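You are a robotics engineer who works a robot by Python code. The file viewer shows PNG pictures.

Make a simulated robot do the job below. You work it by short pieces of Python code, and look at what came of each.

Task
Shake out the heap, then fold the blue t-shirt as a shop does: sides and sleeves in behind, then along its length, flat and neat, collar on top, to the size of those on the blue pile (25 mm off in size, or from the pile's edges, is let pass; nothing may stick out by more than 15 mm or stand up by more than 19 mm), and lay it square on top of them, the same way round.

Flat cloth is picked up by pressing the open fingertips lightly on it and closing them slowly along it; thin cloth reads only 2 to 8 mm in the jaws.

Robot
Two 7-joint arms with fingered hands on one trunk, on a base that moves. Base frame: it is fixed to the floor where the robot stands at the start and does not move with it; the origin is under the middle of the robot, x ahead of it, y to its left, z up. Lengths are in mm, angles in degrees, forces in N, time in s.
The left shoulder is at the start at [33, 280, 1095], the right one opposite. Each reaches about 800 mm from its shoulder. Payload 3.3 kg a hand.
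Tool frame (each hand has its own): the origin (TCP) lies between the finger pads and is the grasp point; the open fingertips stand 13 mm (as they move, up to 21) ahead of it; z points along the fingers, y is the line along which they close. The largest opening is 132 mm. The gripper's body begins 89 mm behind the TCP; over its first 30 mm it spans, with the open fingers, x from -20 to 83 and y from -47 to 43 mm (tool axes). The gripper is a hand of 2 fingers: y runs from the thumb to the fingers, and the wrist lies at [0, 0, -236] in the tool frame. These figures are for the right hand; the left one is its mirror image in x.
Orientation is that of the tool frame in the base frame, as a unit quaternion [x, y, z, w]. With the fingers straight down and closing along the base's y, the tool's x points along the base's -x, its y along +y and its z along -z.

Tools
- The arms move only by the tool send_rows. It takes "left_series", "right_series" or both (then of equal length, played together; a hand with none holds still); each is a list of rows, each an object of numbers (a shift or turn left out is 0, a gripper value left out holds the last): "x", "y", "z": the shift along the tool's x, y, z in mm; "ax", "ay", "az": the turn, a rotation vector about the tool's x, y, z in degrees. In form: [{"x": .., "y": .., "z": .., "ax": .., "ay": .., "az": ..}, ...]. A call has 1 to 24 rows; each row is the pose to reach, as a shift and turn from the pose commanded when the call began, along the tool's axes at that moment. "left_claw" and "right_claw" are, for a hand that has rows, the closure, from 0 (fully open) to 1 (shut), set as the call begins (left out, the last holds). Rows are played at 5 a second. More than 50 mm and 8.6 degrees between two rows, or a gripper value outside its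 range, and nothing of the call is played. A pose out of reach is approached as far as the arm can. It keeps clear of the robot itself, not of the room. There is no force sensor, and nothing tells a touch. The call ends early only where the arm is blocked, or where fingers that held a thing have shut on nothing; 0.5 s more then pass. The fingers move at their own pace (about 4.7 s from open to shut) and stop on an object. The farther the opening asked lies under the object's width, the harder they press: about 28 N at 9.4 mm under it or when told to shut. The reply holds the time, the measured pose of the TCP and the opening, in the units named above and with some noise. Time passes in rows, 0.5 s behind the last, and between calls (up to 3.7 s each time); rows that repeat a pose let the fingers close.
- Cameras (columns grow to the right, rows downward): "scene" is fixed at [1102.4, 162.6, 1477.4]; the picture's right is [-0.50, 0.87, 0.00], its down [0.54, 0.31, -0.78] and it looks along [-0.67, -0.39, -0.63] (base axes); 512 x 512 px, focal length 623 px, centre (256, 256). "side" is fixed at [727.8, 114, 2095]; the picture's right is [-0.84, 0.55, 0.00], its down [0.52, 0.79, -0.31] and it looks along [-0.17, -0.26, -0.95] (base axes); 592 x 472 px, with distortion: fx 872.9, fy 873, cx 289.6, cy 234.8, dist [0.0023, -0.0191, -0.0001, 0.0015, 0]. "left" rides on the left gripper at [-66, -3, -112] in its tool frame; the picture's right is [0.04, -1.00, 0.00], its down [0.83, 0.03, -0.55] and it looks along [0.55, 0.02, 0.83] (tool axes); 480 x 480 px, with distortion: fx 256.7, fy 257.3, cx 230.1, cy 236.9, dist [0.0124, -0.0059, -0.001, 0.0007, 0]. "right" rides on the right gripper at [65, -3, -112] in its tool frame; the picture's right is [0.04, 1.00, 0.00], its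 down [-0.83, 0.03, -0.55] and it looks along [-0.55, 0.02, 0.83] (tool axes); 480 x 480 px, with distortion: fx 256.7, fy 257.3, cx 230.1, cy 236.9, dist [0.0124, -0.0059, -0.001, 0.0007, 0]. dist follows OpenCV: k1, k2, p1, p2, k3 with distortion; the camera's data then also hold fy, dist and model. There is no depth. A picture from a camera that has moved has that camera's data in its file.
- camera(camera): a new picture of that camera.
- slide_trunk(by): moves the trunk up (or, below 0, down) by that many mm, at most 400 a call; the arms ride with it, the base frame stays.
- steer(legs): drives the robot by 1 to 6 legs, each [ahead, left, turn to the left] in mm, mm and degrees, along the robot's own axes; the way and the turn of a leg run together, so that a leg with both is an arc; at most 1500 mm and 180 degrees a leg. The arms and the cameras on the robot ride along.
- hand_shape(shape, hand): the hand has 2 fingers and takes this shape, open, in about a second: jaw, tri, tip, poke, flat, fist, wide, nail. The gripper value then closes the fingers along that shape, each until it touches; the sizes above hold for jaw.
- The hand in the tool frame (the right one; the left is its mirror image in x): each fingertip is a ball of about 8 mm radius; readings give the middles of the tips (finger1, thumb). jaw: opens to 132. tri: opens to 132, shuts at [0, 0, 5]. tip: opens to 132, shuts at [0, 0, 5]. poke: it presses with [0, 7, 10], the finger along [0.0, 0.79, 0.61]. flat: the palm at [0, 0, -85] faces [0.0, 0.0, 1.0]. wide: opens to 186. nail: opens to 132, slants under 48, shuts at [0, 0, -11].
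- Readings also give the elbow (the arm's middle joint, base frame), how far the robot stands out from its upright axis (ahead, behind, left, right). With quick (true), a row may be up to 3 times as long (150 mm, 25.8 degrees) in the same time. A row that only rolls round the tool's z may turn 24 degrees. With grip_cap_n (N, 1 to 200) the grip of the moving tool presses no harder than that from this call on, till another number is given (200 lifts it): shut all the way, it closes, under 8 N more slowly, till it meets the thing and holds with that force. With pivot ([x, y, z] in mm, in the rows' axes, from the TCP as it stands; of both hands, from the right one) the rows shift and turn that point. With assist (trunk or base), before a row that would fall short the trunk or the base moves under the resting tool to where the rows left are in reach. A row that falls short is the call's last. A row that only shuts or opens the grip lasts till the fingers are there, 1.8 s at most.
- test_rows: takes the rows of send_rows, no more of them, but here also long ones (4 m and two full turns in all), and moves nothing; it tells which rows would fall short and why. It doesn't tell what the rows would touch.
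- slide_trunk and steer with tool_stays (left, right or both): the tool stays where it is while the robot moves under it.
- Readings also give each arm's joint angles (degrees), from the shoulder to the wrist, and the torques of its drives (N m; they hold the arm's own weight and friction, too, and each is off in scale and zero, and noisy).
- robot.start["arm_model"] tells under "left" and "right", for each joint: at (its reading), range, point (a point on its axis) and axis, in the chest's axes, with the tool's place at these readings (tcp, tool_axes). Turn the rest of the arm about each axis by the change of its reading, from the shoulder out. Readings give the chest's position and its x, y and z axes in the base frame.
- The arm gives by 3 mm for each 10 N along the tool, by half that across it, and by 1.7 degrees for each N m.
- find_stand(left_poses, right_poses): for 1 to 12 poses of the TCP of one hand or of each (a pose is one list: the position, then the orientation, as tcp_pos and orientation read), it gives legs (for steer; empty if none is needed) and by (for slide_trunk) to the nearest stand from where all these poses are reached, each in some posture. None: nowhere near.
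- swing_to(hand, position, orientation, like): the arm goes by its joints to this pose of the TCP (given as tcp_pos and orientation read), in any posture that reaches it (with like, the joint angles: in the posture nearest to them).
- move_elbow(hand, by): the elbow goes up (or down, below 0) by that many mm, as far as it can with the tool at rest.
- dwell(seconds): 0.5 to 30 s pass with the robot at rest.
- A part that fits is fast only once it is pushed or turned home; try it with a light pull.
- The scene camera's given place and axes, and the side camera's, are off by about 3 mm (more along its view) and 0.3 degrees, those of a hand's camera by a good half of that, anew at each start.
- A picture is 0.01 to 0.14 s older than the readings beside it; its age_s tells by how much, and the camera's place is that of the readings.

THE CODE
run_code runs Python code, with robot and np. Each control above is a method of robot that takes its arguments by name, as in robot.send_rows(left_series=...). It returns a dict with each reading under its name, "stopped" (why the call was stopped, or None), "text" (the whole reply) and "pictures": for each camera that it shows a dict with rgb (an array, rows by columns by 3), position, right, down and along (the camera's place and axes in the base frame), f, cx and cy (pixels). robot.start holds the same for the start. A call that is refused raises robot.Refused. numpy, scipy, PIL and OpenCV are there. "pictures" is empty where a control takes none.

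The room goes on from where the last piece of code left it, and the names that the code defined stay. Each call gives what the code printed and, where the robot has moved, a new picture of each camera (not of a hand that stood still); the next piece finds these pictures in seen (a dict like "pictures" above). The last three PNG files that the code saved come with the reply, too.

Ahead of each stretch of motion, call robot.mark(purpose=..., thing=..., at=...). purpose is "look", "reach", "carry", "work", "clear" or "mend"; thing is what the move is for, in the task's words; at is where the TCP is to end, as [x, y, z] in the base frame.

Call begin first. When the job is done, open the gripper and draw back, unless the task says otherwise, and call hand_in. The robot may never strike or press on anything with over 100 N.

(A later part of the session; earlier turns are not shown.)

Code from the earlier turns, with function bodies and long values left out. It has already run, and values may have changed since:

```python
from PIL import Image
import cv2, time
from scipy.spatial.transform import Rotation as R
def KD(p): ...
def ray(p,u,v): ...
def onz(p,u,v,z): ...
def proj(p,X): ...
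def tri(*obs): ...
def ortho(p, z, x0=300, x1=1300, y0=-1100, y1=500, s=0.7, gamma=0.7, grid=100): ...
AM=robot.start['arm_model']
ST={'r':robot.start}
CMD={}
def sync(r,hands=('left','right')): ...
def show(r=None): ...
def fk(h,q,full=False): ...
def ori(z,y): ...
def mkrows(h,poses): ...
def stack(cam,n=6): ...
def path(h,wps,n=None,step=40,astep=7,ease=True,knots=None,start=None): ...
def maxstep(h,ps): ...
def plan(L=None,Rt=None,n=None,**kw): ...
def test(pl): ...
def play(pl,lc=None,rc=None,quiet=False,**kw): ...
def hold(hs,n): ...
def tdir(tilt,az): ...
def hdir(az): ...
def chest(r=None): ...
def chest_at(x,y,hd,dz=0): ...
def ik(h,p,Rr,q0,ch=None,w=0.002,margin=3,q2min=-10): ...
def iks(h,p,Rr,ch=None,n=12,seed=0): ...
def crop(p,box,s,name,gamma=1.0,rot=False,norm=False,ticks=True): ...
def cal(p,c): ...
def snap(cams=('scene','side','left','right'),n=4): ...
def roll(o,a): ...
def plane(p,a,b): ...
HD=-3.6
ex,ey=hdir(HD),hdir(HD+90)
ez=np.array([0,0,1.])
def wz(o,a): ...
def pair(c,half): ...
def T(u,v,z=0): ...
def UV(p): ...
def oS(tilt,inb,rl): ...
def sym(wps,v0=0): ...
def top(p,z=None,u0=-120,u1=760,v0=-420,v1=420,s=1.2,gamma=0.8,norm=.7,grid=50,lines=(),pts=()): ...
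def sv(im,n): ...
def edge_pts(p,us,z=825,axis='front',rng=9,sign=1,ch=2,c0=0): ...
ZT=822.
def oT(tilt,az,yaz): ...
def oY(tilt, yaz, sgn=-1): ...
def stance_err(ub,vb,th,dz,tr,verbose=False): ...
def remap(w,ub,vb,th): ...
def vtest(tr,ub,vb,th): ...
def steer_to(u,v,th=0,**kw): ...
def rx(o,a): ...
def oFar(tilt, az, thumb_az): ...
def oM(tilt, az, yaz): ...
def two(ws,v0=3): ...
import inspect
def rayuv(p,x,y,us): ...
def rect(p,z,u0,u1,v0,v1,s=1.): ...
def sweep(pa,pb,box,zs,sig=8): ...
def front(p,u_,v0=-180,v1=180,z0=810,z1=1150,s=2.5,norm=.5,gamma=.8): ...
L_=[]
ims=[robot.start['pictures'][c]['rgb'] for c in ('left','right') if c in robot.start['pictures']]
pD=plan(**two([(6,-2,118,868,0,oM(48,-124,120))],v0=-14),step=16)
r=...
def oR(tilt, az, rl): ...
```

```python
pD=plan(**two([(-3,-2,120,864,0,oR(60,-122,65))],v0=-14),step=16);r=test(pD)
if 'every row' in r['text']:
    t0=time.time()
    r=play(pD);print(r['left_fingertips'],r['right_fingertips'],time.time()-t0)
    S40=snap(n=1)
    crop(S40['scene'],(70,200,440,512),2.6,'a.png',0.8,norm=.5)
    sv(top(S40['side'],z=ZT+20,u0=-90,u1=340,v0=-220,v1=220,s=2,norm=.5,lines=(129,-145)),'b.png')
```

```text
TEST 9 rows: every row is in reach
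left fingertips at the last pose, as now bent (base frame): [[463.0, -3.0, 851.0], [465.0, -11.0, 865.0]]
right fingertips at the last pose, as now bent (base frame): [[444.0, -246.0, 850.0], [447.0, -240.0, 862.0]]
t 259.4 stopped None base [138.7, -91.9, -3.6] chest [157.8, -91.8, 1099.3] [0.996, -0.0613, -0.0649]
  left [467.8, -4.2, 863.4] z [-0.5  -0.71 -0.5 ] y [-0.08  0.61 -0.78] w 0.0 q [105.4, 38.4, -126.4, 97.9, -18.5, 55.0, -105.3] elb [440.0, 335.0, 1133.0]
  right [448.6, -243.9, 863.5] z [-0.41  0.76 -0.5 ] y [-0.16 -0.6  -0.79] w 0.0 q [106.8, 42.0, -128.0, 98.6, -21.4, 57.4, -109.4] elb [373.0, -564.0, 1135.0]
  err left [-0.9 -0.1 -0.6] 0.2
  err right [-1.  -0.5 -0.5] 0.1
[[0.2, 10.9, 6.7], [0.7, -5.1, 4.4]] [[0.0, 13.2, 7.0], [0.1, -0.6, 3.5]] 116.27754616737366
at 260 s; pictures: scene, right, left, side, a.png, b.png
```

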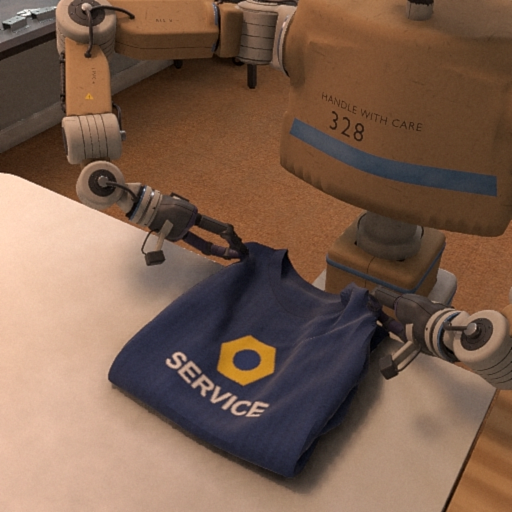

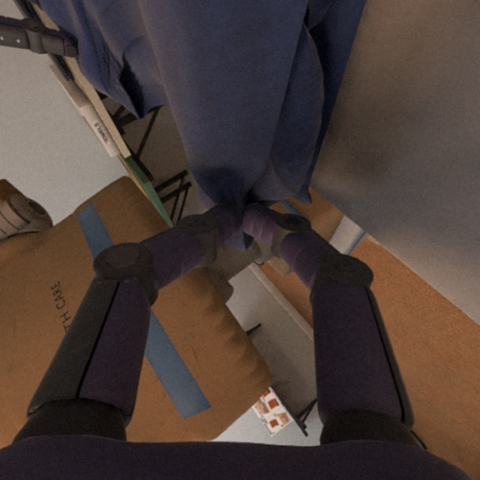

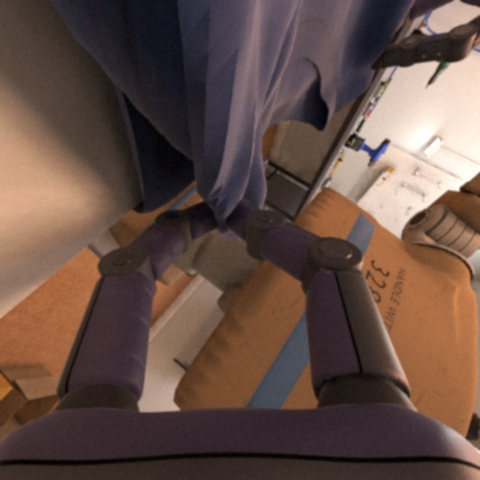

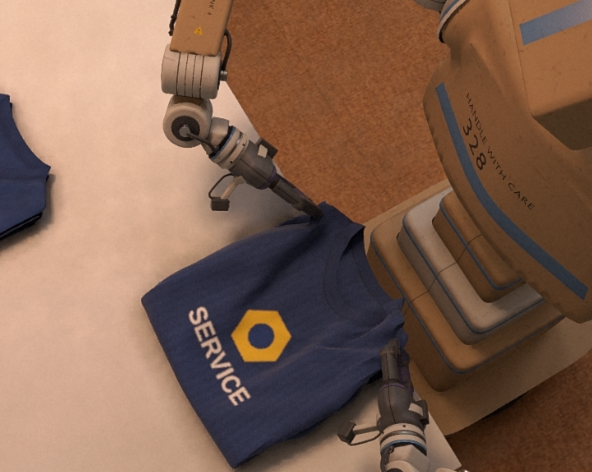

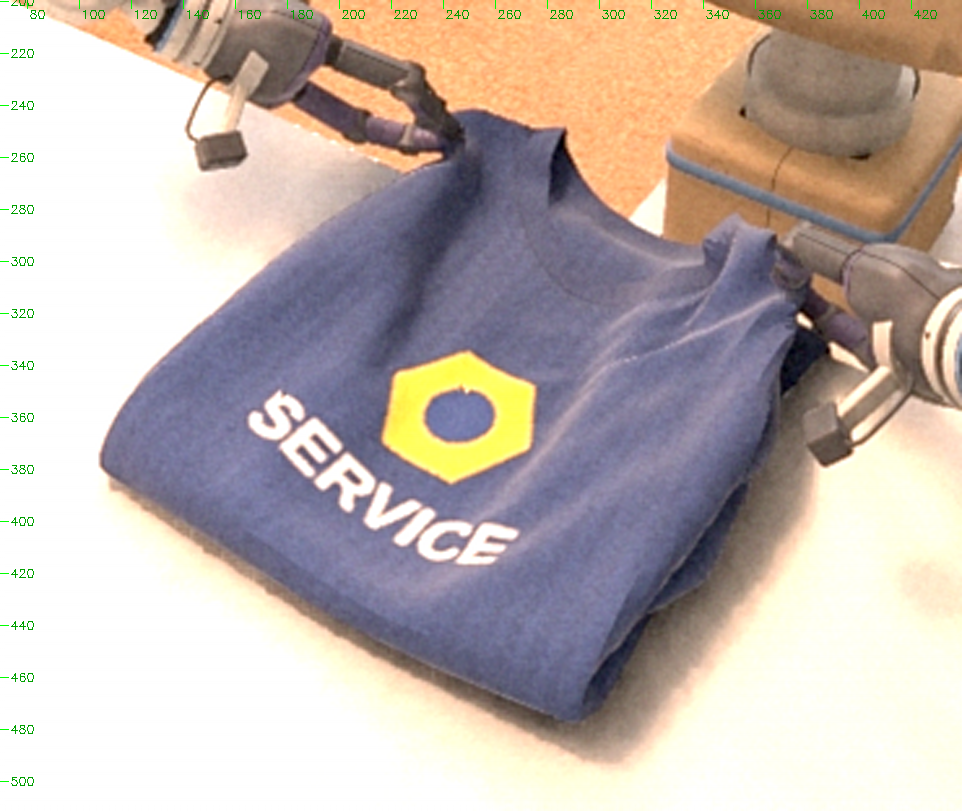

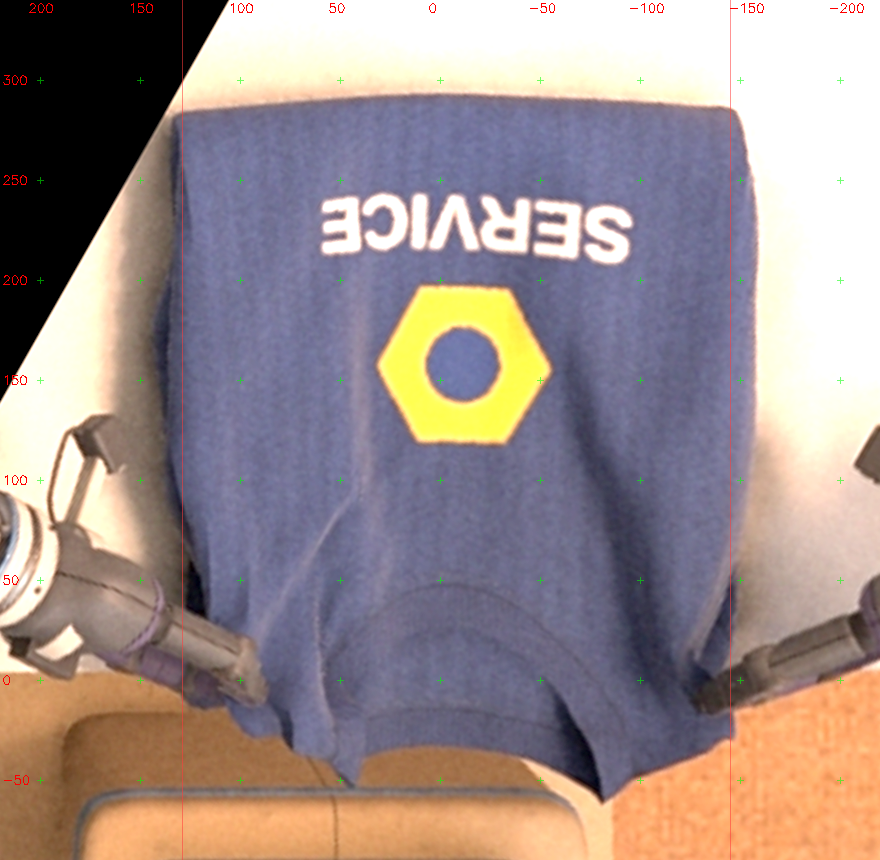

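```python
o=oR(60,-122,65)
p1=plan(L=[(T(-4,121,864),o[0])],Rt=[(T(-11,-134,864),o[1])],n=4,ease=False)
t0=time.time();r=play(p1,quiet=True)
robot.mark(purpose='clear',thing="t-shirt's shoulders",at=T(-75,175,885).round().tolist())
p2={}
for h,s,oo in (('left',1,o[0]),('right',-1,o[1])):
    c=CMD[h][0]
    p2[h]=[(c+ez*dz+ex*du+ey*s*dv,oo) for du,dv,dz in [(0,0,1),(0,0,4),(-1,1,6),(-5,5,7),(-15,14,8),(-32,27,10),(-52,40,14),(-66,48,18)]]
r=play(p2,lc=.78,rc=.78);print(r['left_fingertips'],r['right_fingertips'],time.time()-t0)
S41=snap(n=2)
crop(S41['scene'],(70,200,440,512),2.6,'a.png',0.8,norm=.5)
sv(top(S41['side'],z=ZT+20,u0=-90,u1=340,v0=-220,v1=220,s=2,norm=.5,lines=(129,-145)),'b.png')
```

```text
t 263.8 stopped None base [138.7, -91.9, -3.6] chest [156.6, -91.8, 1099.4] [0.9961, -0.0613, -0.0637]
  left [402.3, 62.8, 881.1] z [-0.5  -0.71 -0.5 ] y [-0.08  0.61 -0.79] w 30.4 q [111.0, 56.8, -125.8, 115.6, -32.3, 51.9, -114.1] elb [379.0, 407.0, 1137.0]
  right [373.7, -287.3, 881.1] z [-0.41  0.76 -0.5 ] y [-0.16 -0.6  -0.79] w 29.0 q [111.3, 59.4, -125.5, 116.3, -35.5, 52.8, -116.7] elb [306.0, -621.0, 1135.0]
  err left [-1.4 -0.3 -0.9] 0.3
  err right [-1.  -0.5 -0.9] 0.1
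[[1.1, 22.6, 4.9], [-0.1, -22.7, 5.8]] [[0.1, 21.7, 5.2], [-0.2, -23.2, 5.3]] 160.09970378875732
at 264 s; pictures: scene, right, left, side, a.png, b.png
```

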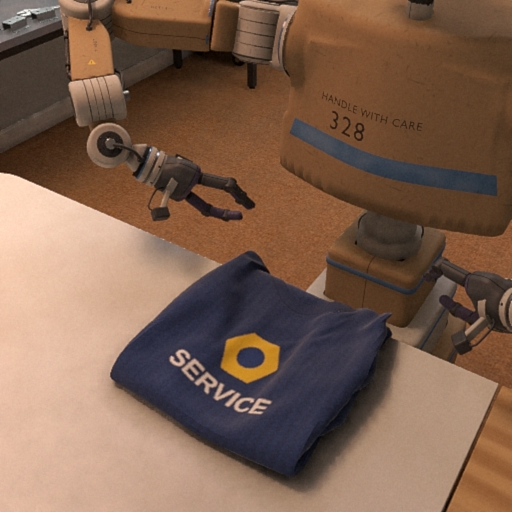

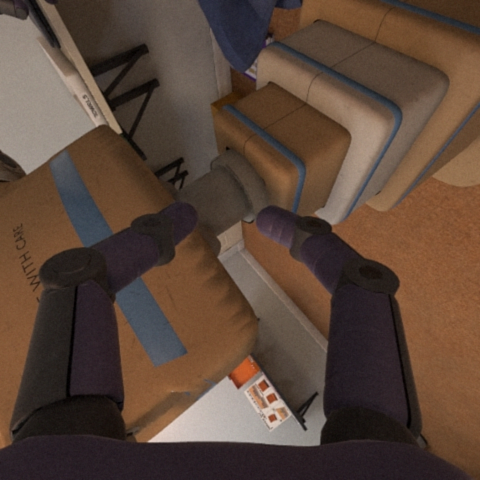

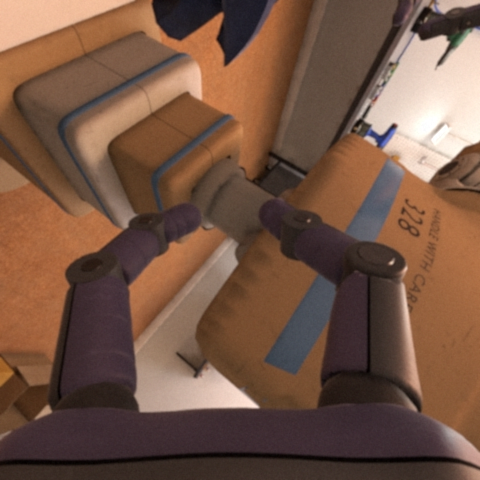

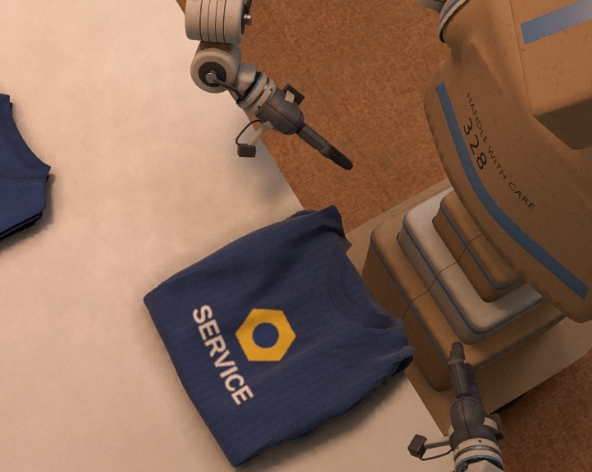

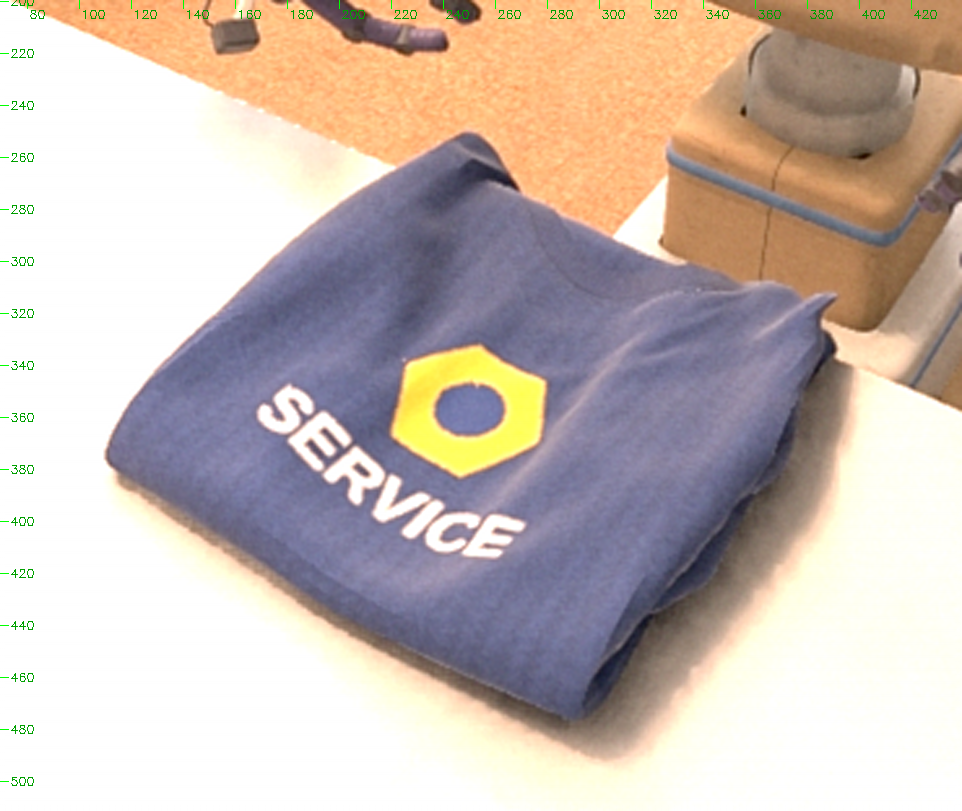

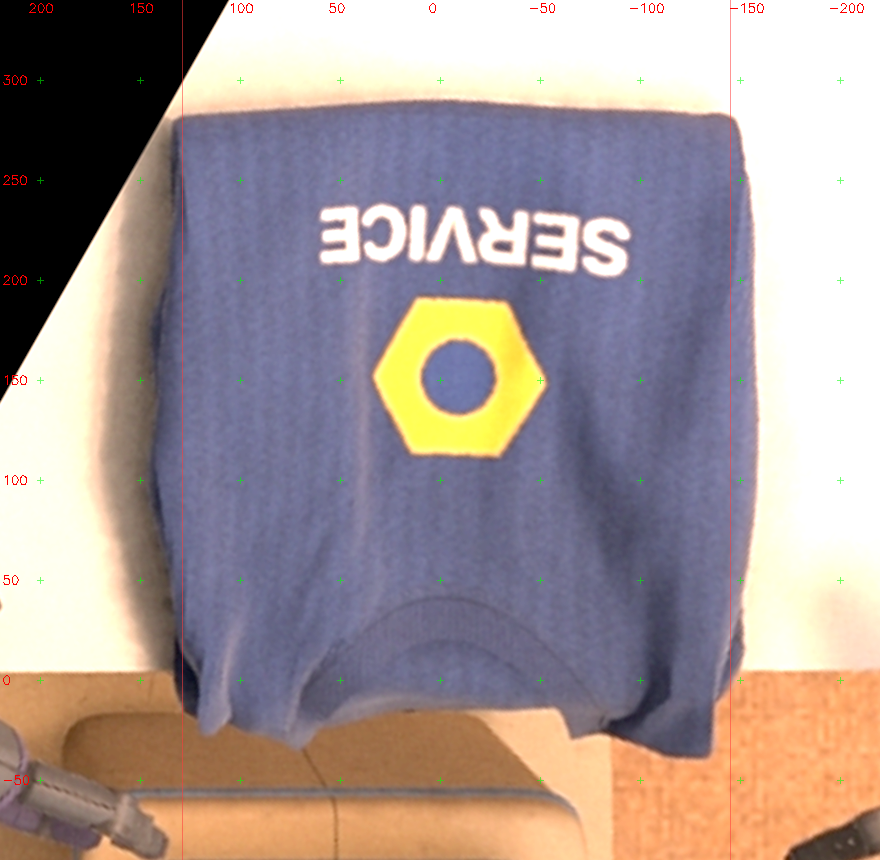

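```python
def oE(pitch,al,rl=90): return oR(90-pitch,-al,rl)
print(oE(15,25)[0].as_matrix().T.round(2))
c0,A0=chest()
def chest_at(ub,vb,dz=0):
    x,y,h=ST['r']['robot x, y, heading'];b=T(ub,vb)
    return c0+np.array([b[0]-x,b[1]-y,dz]),A0
for ub in (-440,-480,-520,-560):
    q=ST['r']['left_joint angles'];out=[]
    for u_,z,o in [(ub+255,885,oR(60,-122,65)),(ub+330,880,oR(66,-75,80)),(-70,840,oE(15,25)),(-5,835,oE(15,25)),(8,848,oE(38,25)),(130,1000,oE(25,25)),(250,1130,oE(10,25))]:
        q,e=ik('left',T(u_,112,z),o[0],q,ch=chest_at(ub,0));out.append((round(e),q.round().astype(int).tolist()))
    print(ub);[print('   ',x) for x in out]
```

```text
[[-0.48 -0.88  0.  ]
 [-0.23  0.12 -0.97]
 [ 0.85 -0.46 -0.26]]
-440
    (0, [106, 49, -120, 116, -26, 45, -104])
    (0, [95, 67, -121, 134, -4, 3, -103])
    (18, [47, 39, -121, 137, 81, -34, -169])
    (0, [55, 36, -117, 128, 74, -45, -158])
    (8, [7, -10, -12, 131, -26, -85, -169])
    (24, [37, -10, -11, 115, -17, -83, -169])
    (0, [65, -10, 6, 80, -36, -60, -162])
-480
    (0, [106, 49, -120, 116, -26, 45, -104])
    (0, [95, 67, -121, 134, -4, 3, -103])
    (2, [49, 36, -116, 133, 81, -42, -169])
    (0, [61, 38, -114, 121, 58, -47, -140])
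    (0, [90, 35, -99, 122, -46, -50, -48])
    (0, [99, 35, -88, 102, -39, -34, -64])
    (0, [103, 23, -86, 67, -23, -17, -82])
-520
    (0, [106, 49, -120, 116, -26, 45, -104])
    (0, [95, 67, -121, 134, -4, 3, -103])
    (0, [47, 40, -101, 127, 58, -45, -154])
    (0, [55, 40, -96, 114, 37, -43, -130])
    (0, [81, 35, -86, 112, -46, -46, -62])
    (0, [93, 31, -80, 90, -39, -31, -75])
    (0, [102, 14, -83, 45, -22, -7, -89])
-560
    (0, [106, 49, -120, 116, -26, 45, -104])
    (0, [95, 67, -121, 134, -4, 3, -103])
    (0, [63, 39, -111, 119, 51, -47, -134])
    (0, [68, 37, -107, 105, 31, -41, -114])
    (0, [88, 32, -96, 102, -37, -38, -64])
    (0, [95, 26, -85, 76, -34, -23, -78])
    (10, [104, -4, -133, 12, 0, 17, -46])
at 264 s; pictures: none, as the robot has not moved
```

```python
def seq(ub):
    W=[(ub+330,140,880,oR(66,-75,80)),(-70,118,835,oE(18,25)),(-5,112,835,oE(18,25)),(-3,112,880,oE(25,25)),(8,112,848,oE(38,25)),(130,112,1000,oE(25,25)),(230,112,1130,oE(10,25))]
    d=sym(W,v0=-9);return {'left':d['L'],'right':d['Rt']}
for ub in (-500,-540): vtest(seq(ub),ub,-9,0)
```

```text
(-500, -9, 0) every row is in reach

(-540, -9, 0) every row is in reach
at 264 s; pictures: scene, side
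```

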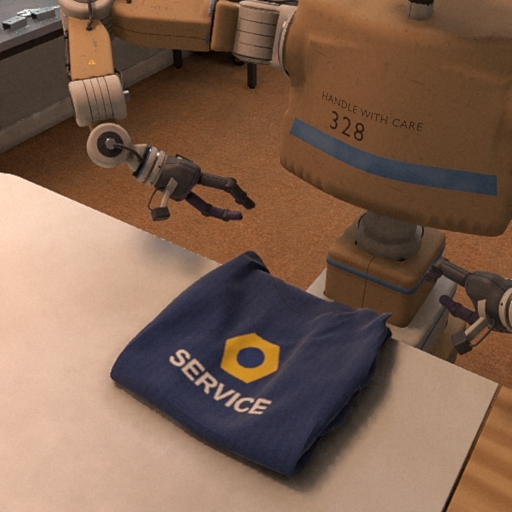

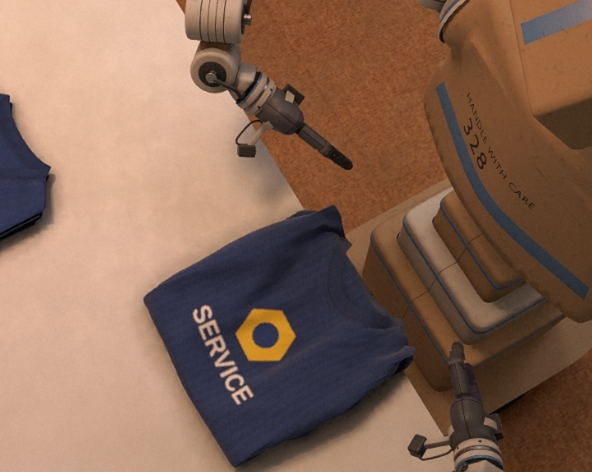

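```python
t0=time.time()
robot.mark(purpose='reach',thing="folded t-shirt's collar end",at=T(5,104,846).round().tolist())
r=steer_to(-520,-9,0)
print(UV(r['left_tcp_pos']),UV(r['right_tcp_pos']))
pA=plan(**sym([(-190,150,876,oR(66,-75,80)),(-72,130,836,oE(18,25))],v0=-9),step=40,astep=8);r=test(pA)
if 'every row' in r['text']:
    r=play(pA,lc=.38,rc=.38);print(r['left_fingertips'],r['right_fingertips'],time.time()-t0)
    S42=snap(('left','right'),n=3)
    for c,nm,k,nr in (('left','a.png',1,.5),('right','b.png',-1,.42)):
        im=np.rot90(S42[c]['rgb'],k).astype(np.float32)/255/nr
        Image.fromarray((255*cv2.resize(im.clip(0,1)**.7,None,fx=2,fy=2,interpolation=cv2.INTER_CUBIC).clip(0,1)).astype(np.uint8)).save(nm)
```

```text
leg [-195.2   -6.7    0. ]
base uv [-518.  -10.] 0.0
[-265.46136478  161.45012794  881.2       ] [-272.24668988 -189.36818596  882.        ]
TEST 14 rows: every row is in reach
left fingertips at the last pose, as now bent (base frame): [[397.0, 17.0, 812.0], [410.0, 10.0, 856.0]]
right fingertips at the last pose, as now bent (base frame): [[381.0, -245.0, 813.0], [394.0, -240.0, 856.0]]
t 269.5 stopped None base [-54.2, -87.0, -3.6] chest [-37.1, -86.7, 1099.5] [0.9961, -0.0613, -0.0635]
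  left [399.1, 15.9, 835.5] z [ 0.84 -0.45 -0.31] y [-0.27  0.15 -0.95] w 80.9 q [55.4, 43.6, -110.4, 130.0, 59.9, -48.0, -148.8] elb [182.0, 363.0, 950.0]
  right [382.6, -243.8, 835.7] z [ 0.88  0.35 -0.31] y [-0.29 -0.12 -0.95] w 80.0 q [55.1, 44.2, -110.0, 130.2, 59.4, -47.7, -148.7] elb [123.0, -561.0, 951.0]
  err left [ 0.4  0.6 -0.5] 0.2
  err right [ 0.2  0.4 -0.3] 0.3
[[0.2, 48.3, 5.0], [0.8, -48.8, 4.6]] [[0.3, 47.5, 5.0], [0.0, -49.2, 4.8]] 11.171167135238647
at 269 s; pictures: scene, right, left, side, a.png, b.png
```

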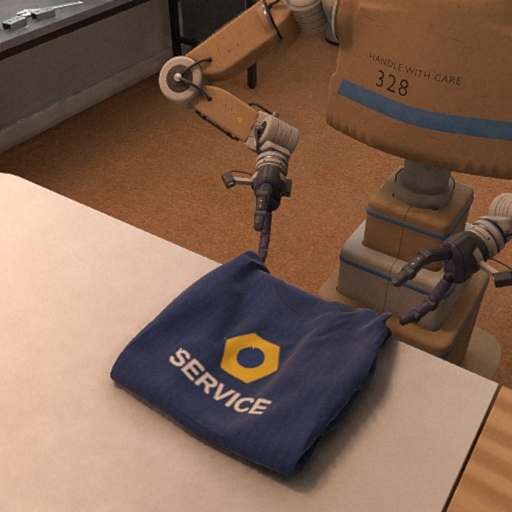

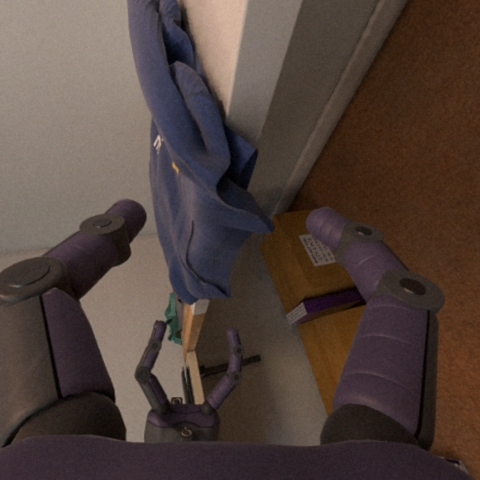

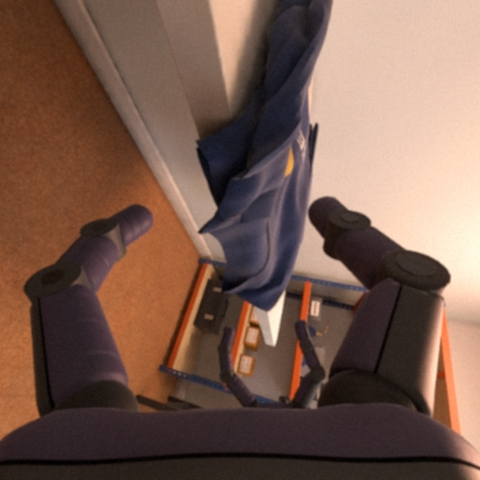

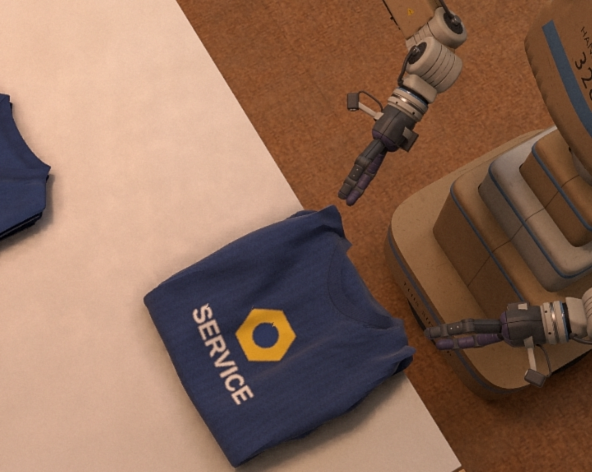

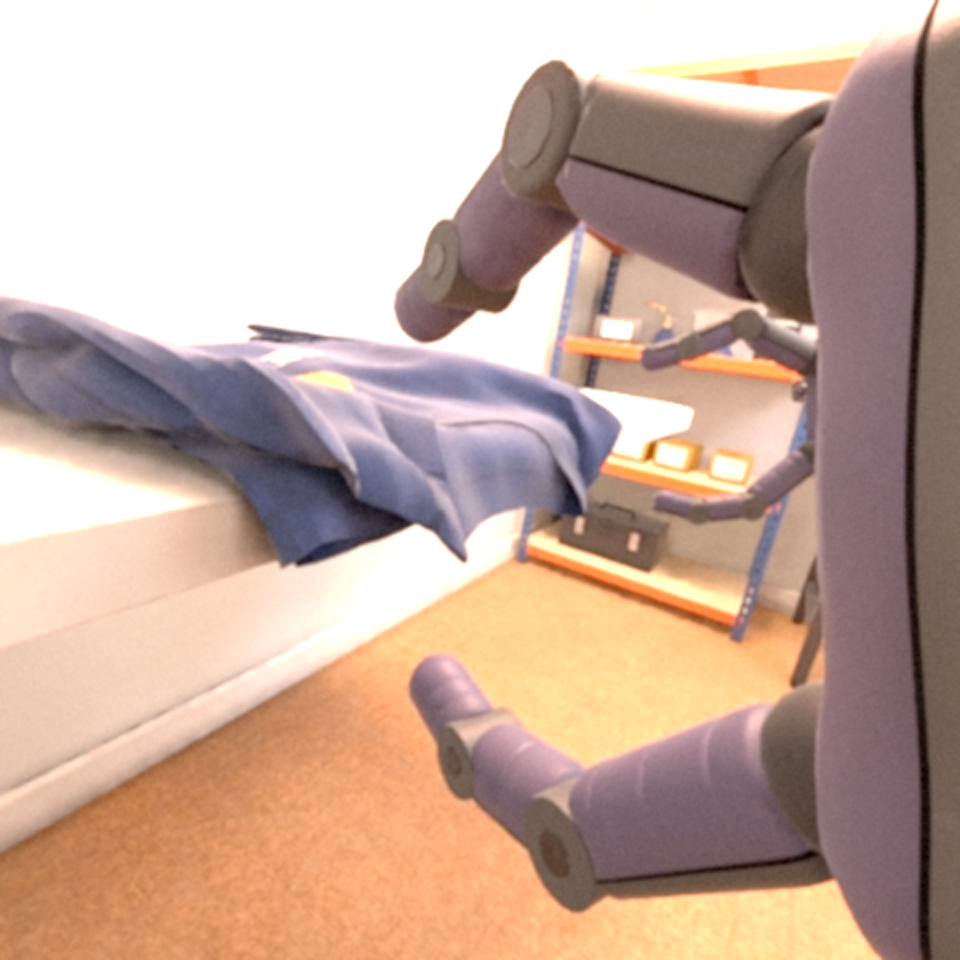

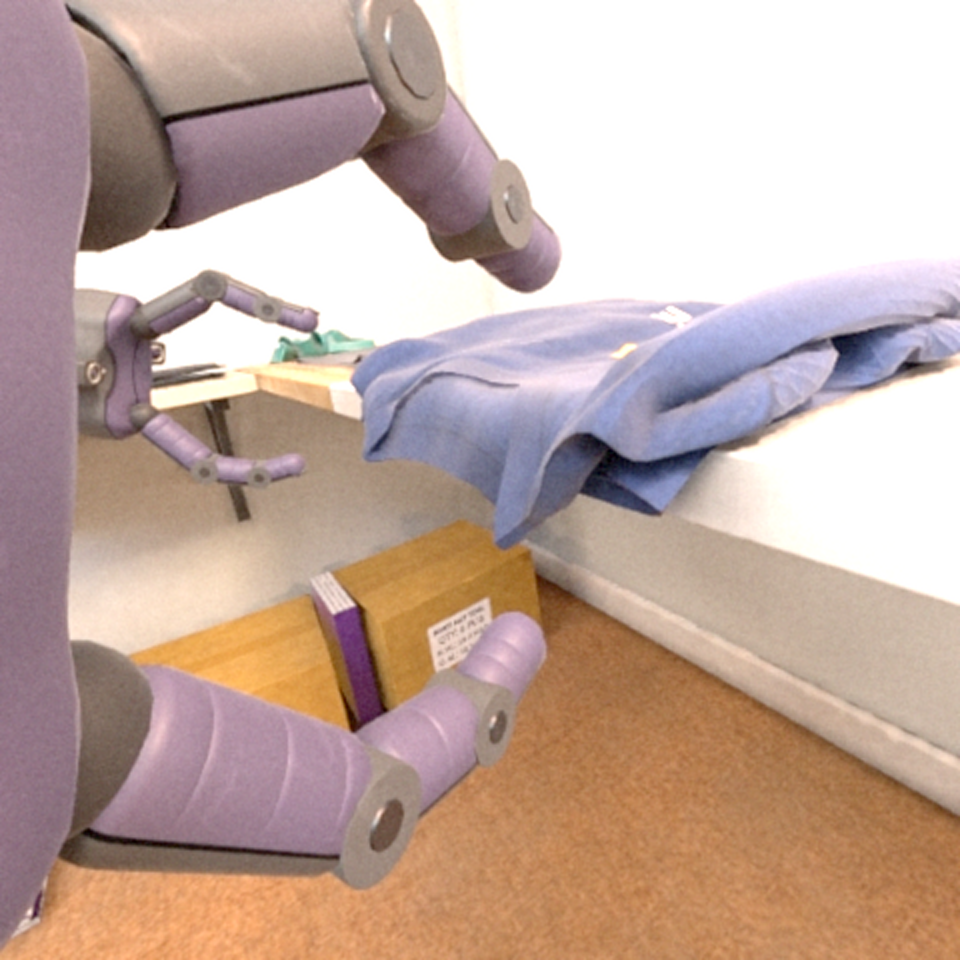

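```python
def onv(p,x,y,v_):
    o,d=ray(p,x,y);t=(v_-UV(o)[1])/(d@ey);return (UV(o+t*d)-[0,0,822]).round(0)
def onu(p,x,y,u_):
    o,d=ray(p,x,y);t=(u_-UV(o)[0])/(d@ex);return (UV(o+t*d)-[0,0,822]).round(0)
lf,rt=S42['left'],S42['right']
Lp=lambda a,b:(479.5-b/2,a/2);Rp=lambda a,b:(b/2,479.5-a/2)
print('L hem corner',onv(lf,*Lp(283,566),131),onv(lf,*Lp(298,563),127),'hem far',onv(lf,*Lp(410,522),60))
print('L shoulder corner',onv(lf,*Lp(357,497),114),'tip',tri((lf,*Lp(464,560)),(rt,*Rp(367,460))))
print('L table top',UV(onz(lf,*Lp(0,545),822)).round(1),UV(onz(lf,*Lp(230,498),822)).round(1),'bottom',onu(lf,*Lp(0,652),0),onu(lf,*Lp(270,564),0))
print('R hem corner',onv(rt,*Rp(660,514),-147),'shoulder',onv(rt,*Rp(637,460),-140),tri((rt,*Rp(503,547)),(lf,*Lp(585,511))))
print('R table top',UV(onz(rt,*Rp(712,450),822)).round(1),'bottom',onu(rt,*Rp(958,605),0))
for q in [(0,297),(100,322),(170,346),(250,360),(320,405)]: print('L sil',[onv(lf,*Lp(*q),v_) for v_ in (125,100)])
for q in [(950,260),(850,268),(750,298),(680,330),(600,385)]: print('R sil',[onv(rt,*Rp(*q),v_) for v_ in (-140,-115)])
for X in (tri((lf,*Lp(464,560)),(rt,*Rp(367,460))),tri((rt,*Rp(503,547)),(lf,*Lp(585,511)))): print(UV(X[0]).round())
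crop(lf,(180,60,330,260),4.5,'a.png',.7,norm=.6);crop(rt,(130,40,300,260),4.2,'b.png',.7,norm=.5)
for f in ('a.png','b.png'): Image.open(f).rotate(90 if f=='a.png' else -90,expand=True).save(f)
```

```text
L hem corner [-24. 131. -20.] [-26. 127. -19.] hem far [-15.  60. -24.]
L shoulder corner [-35. 114.   2.] tip (array([419.5, -41.9, 792.4]), [0.9, 0.9])
L table top [-15.7 191.1 822. ] [-12.6 140.5 822. ] bottom [ -0. 189. -33.] [  0. 117. -32.]
R hem corner [ -30. -147.  -13.] shoulder [ -31. -140.    2.] (array([ 413. , -189. ,  782.2]), [1.2, 1.2])
R table top [  -7.3 -147.7  822. ] bottom [  -0. -205.  -30.]
L sil [array([186., 125.,  40.]), array([268., 100.,  38.])]
L sil [array([ 92., 125.,  39.]), array([150., 100.,  36.])]
L sil [array([ 44., 125.,  36.]), array([ 90., 100.,  32.])]
L sil [array([  1., 125.,  37.]), array([ 37., 100.,  33.])]
L sil [array([-29., 125.,  29.]), array([ -2., 100.,  24.])]
R sil [array([ 176., -140.,   41.]), array([ 253., -115.,   38.])]
R sil [array([  85., -140.,   45.]), array([ 141., -115.,   44.])]
R sil [array([  24., -140.,   41.]), array([  63., -115.,   39.])]
R sil [array([ -10., -140.,   36.]), array([  21., -115.,   33.])]
R sil [array([ -43., -140.,   26.]), array([ -19., -115.,   21.])]
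[-48.  65. 792.]
[-45. -82. 782.]
at 269 s; pictures: a.png, b.png
```

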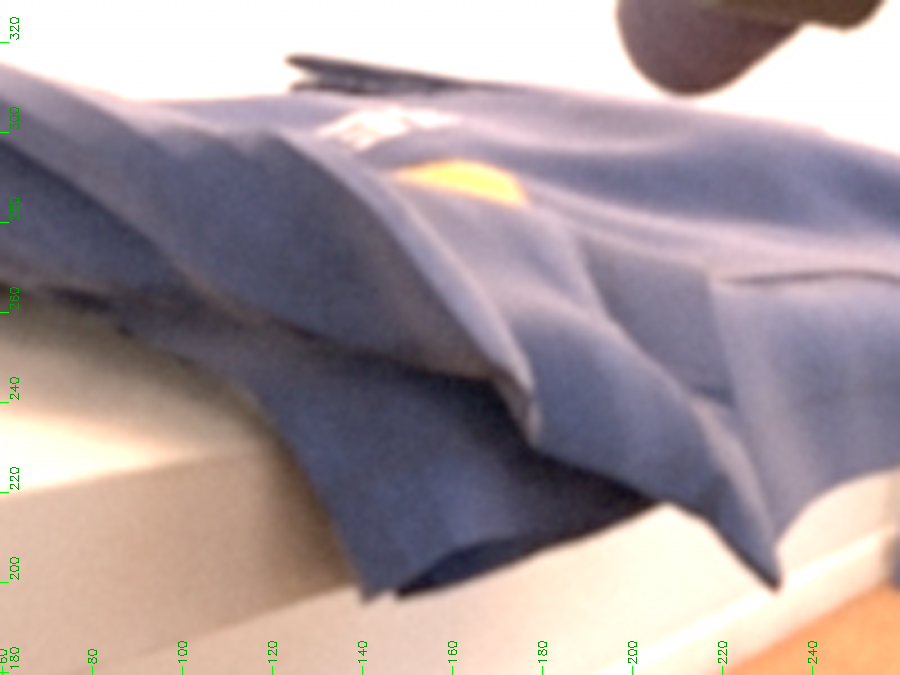

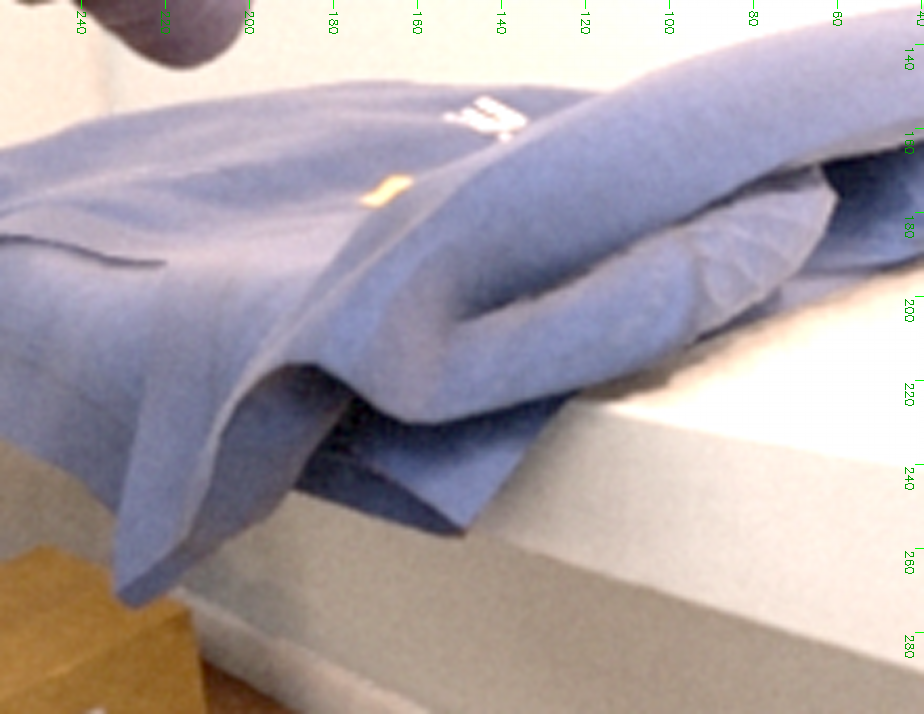

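```python
VL={'left':102,'right':-119}
def fromL(h,u_,z,p,s,v_=None,al=25):
    o=oE(p,al)[0 if h=='left' else 1]
    return (T(u_,VL[h] if v_ is None else v_,822+z)-o.apply([0,s,5]),o)
pA=plan(L=[fromL('left',-45,-37,18,48.5,108),fromL('left',-12,-36,18,48.5)],Rt=[fromL('right',-45,-37,18,48.5,-127),fromL('right',-12,-36,18,48.5)],step=20)
Ls=[(-12,-31),(-12,-22),(-12,-13),(-11.5,-5),(-10.5,2),(-8,8),(-5,11.5),(-2,13.5),(0,14.5),(1,15),(1.5,15),(2,15),(2,15),(2,15),(2,15)]
ps=np.interp(np.arange(1,16),[3,12],[18,32])
pC={h:[fromL(h,*Ls[k],ps[k],max(12,48.5-2.8*(k+1))) for k in range(15)] for h in VL}
r=test({h:pA[h]+pC[h] for h in VL})
if 'every row' in r['text']:
    t0=time.time();r=play(pA,quiet=True)
    for h in VL: print(h,UV(np.array(r[h+'_tcp_pos'])+R.from_quat(r[h+'_orientation']).apply(r[h+'_fingertips'][0])).round(1))
    S43=snap(('left','right'),n=2)
    crop(S43['left'],(60,60,400,300),3,'a.png',.7,norm=.6);crop(S43['right'],(70,60,410,300),3,'b.png',.7,norm=.5)
    for f in ('a.png','b.png'): Image.open(f).rotate(90 if f=='a.png' else -90,expand=True).save(f)
```

```text
TEST 21 rows: every row is in reach
left fingertips at the last pose, as now bent (base frame): [[455.0, 1.0, 805.0], [500.0, -24.0, 888.0]]
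right fingertips at the last pose, as now bent (base frame): [[440.0, -236.0, 806.0], [488.0, -217.0, 889.0]]
left [-11.2 101.9 785.1]
right [ -10.8 -119.4  787. ]
at 271 s; pictures: scene, right, left, side, a.png, b.png
```

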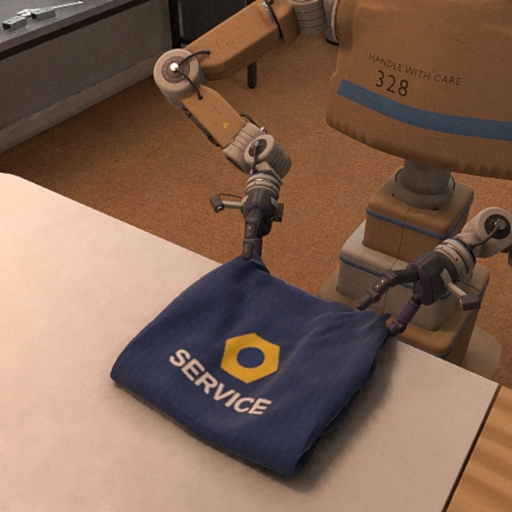

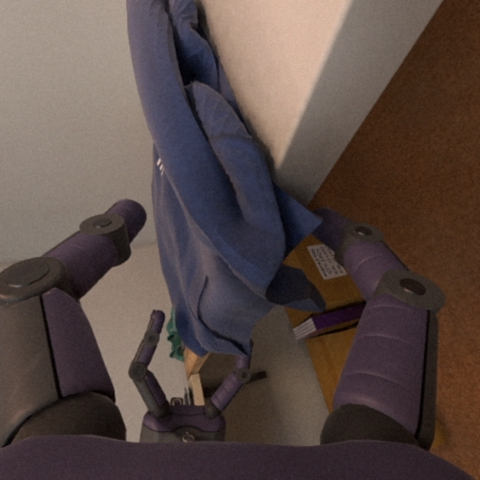

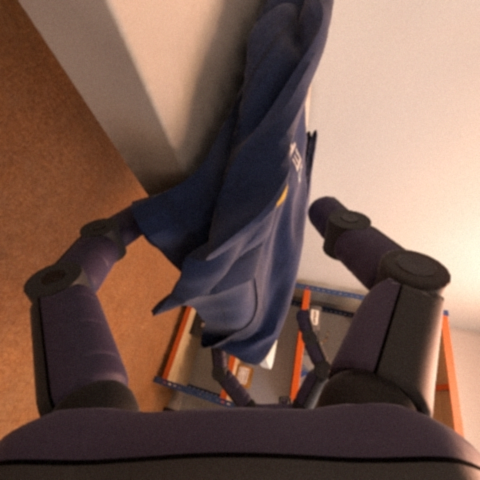

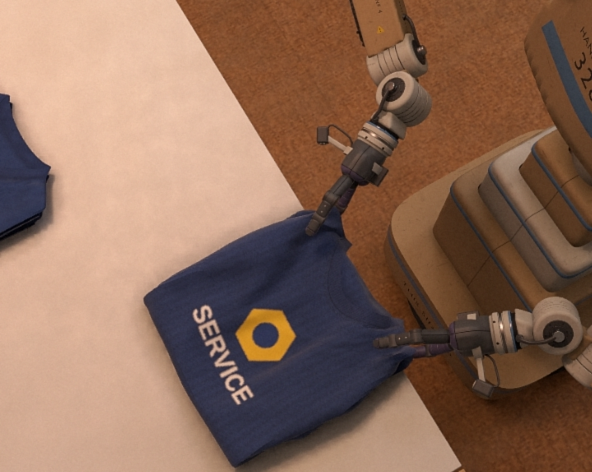

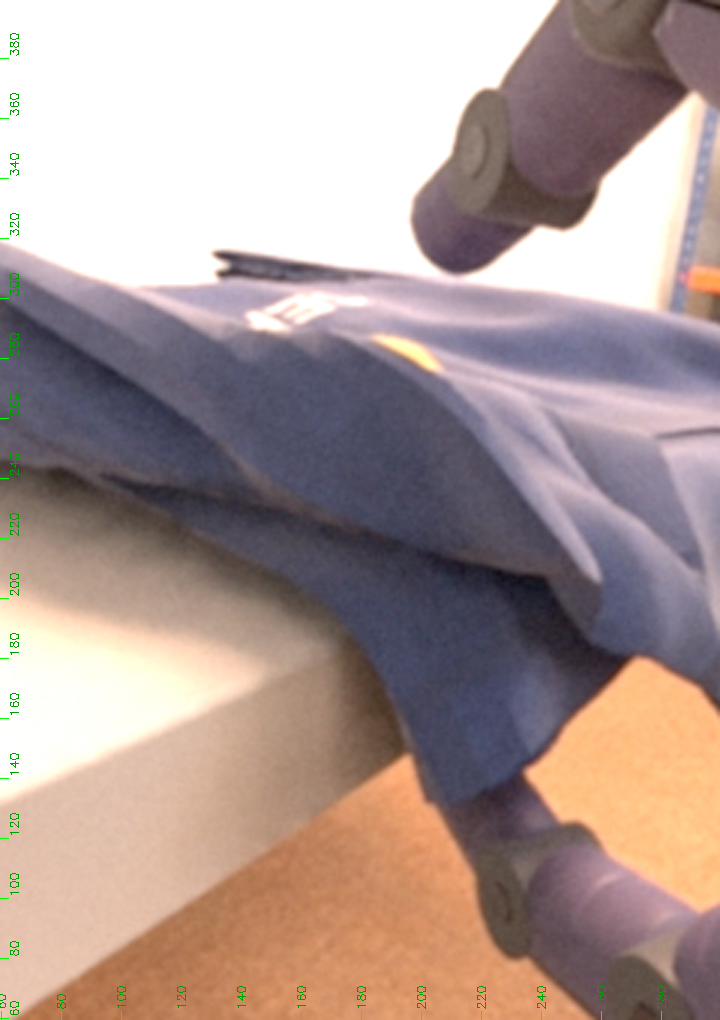

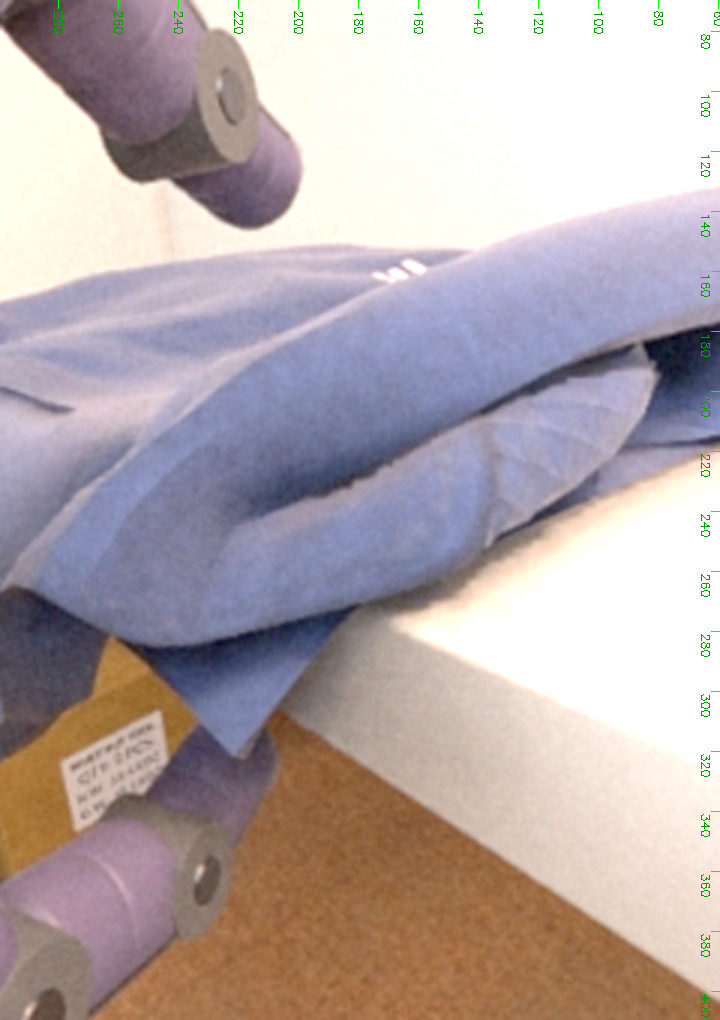

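```python
l2,r2=S43['left'],S43['right']
for X in (tri((lf,*Lp(283,566)),(l2,132.5,202)),tri((rt,*Rp(660,514)),(r2,322,221))): print((UV(X[0])-[0,0,822]).round(1),X[1])
def edge_line(pa,qa,pb,qb):
    # line along v: solve (u,z) from two views, several px each
    A=[];b=[]
    for p,qs in ((pa,qa),(pb,qb)):
        for q in qs:
            o,d=ray(p,*q);o=UV(o);du,dz=d@ex,d[2];n=np.array([-dz,du]);n/=np.linalg.norm(n);A.append(n);b.append(n@[o[0],o[2]])
    return np.linalg.lstsq(np.array(A),np.array(b),rcond=None)[0].round(1)
L2=lambda a,b:(400-b/3-.5,60+a/3-.5);R2=lambda a,b:(70+b/3-.5,300-a/3-.5)
print('L top',edge_line(lf,[Lp(0,545),Lp(230,498)],l2,[L2(0,806),L2(340,645)]),'L bottom',edge_line(lf,[Lp(0,652),Lp(270,564)],l2,[L2(25,1015),L2(405,755)]))
print('R bottom',edge_line(rt,[Rp(958,605),Rp(680,517)],r2,[R2(718,1000),R2(285,713)]))
for q in (L2(0,806),L2(340,645)): print(onu(l2,*q,0))
for q in (R2(718,765),R2(390,625)): print(onu(r2,*q,0))
```

```text
[-15.6 124.3 -25. ] [0.2, 0.2]
[ -24.3 -141.6  -16.7] [0.2, 0.2]
L top [ -1.3 816.9] L bottom [ -1.2 790.4]
R bottom [ -3.1 793.8]
[  0. 171.  -7.]
[ -0. 128.  -5.]
[   0. -188.   -4.]
[   0. -147.   -4.]
at 271 s; pictures: none, as the robot has not moved
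```

```python
Ls=[(-12,-32),(-14,-25),(-15.5,-17),(-14.5,-9),(-12,-2),(-9,4),(-5,8),(-1,10.5)]
ps=[17,16,16,17,19,22,25,27]
pC={h:[fromL(h,*Ls[k],ps[k],max(30,48.5-2.8*(k+1))) for k in range(8)] for h in VL}
t0=time.time();r=play(pC,lc=.665,rc=.665)
for h in VL: print(h,[UV(np.array(r[h+'_tcp_pos'])+R.from_quat(r[h+'_orientation']).apply(f)).round(1) for f in r[h+'_fingertips']])
def sidepics(S_):
    crop(S_['left'],(100,80,360,330),3.6,'a.png',.7,norm=.6);crop(S_['right'],(110,80,370,330),3.6,'b.png',.7,norm=.5)
    for f in ('a.png','b.png'): Image.open(f).rotate(90 if f=='a.png' else -90,expand=True).save(f)
S44=snap(('left','right'),n=2);sidepics(S44);print(time.time()-t0)
```

```text
t 273.2 stopped None base [-54.2, -87.0, -3.6] chest [-36.1, -86.7, 1099.8] [0.9961, -0.0612, -0.0642]
  left [477.3, -12.4, 861.3] z [ 0.78 -0.43 -0.45] y [-0.4   0.21 -0.89] w 44.9 q [79.1, 40.4, -97.7, 118.5, -11.3, -54.1, -83.5] elb [238.0, 345.0, 1036.0]
  right [464.3, -225.1, 861.8] z [ 0.83  0.32 -0.45] y [-0.42 -0.17 -0.89] w 44.4 q [79.1, 40.6, -97.7, 118.7, -11.3, -54.3, -83.7] elb [182.0, -549.0, 1036.0]
  err left [ 0.8  0.1 -0.2] 0.2
  err right [1.2 0.3 0.3] 0.2
left [array([-1.000e-01,  1.025e+02,  8.316e+02]), array([ 25.1,  90.7, 886.3])]
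right [array([   0.9, -118.4,  831.5]), array([  25.6, -107.5,  886.8])]
118.40061855316162
at 274 s; pictures: scene, right, left, side, a.png, b.png
```

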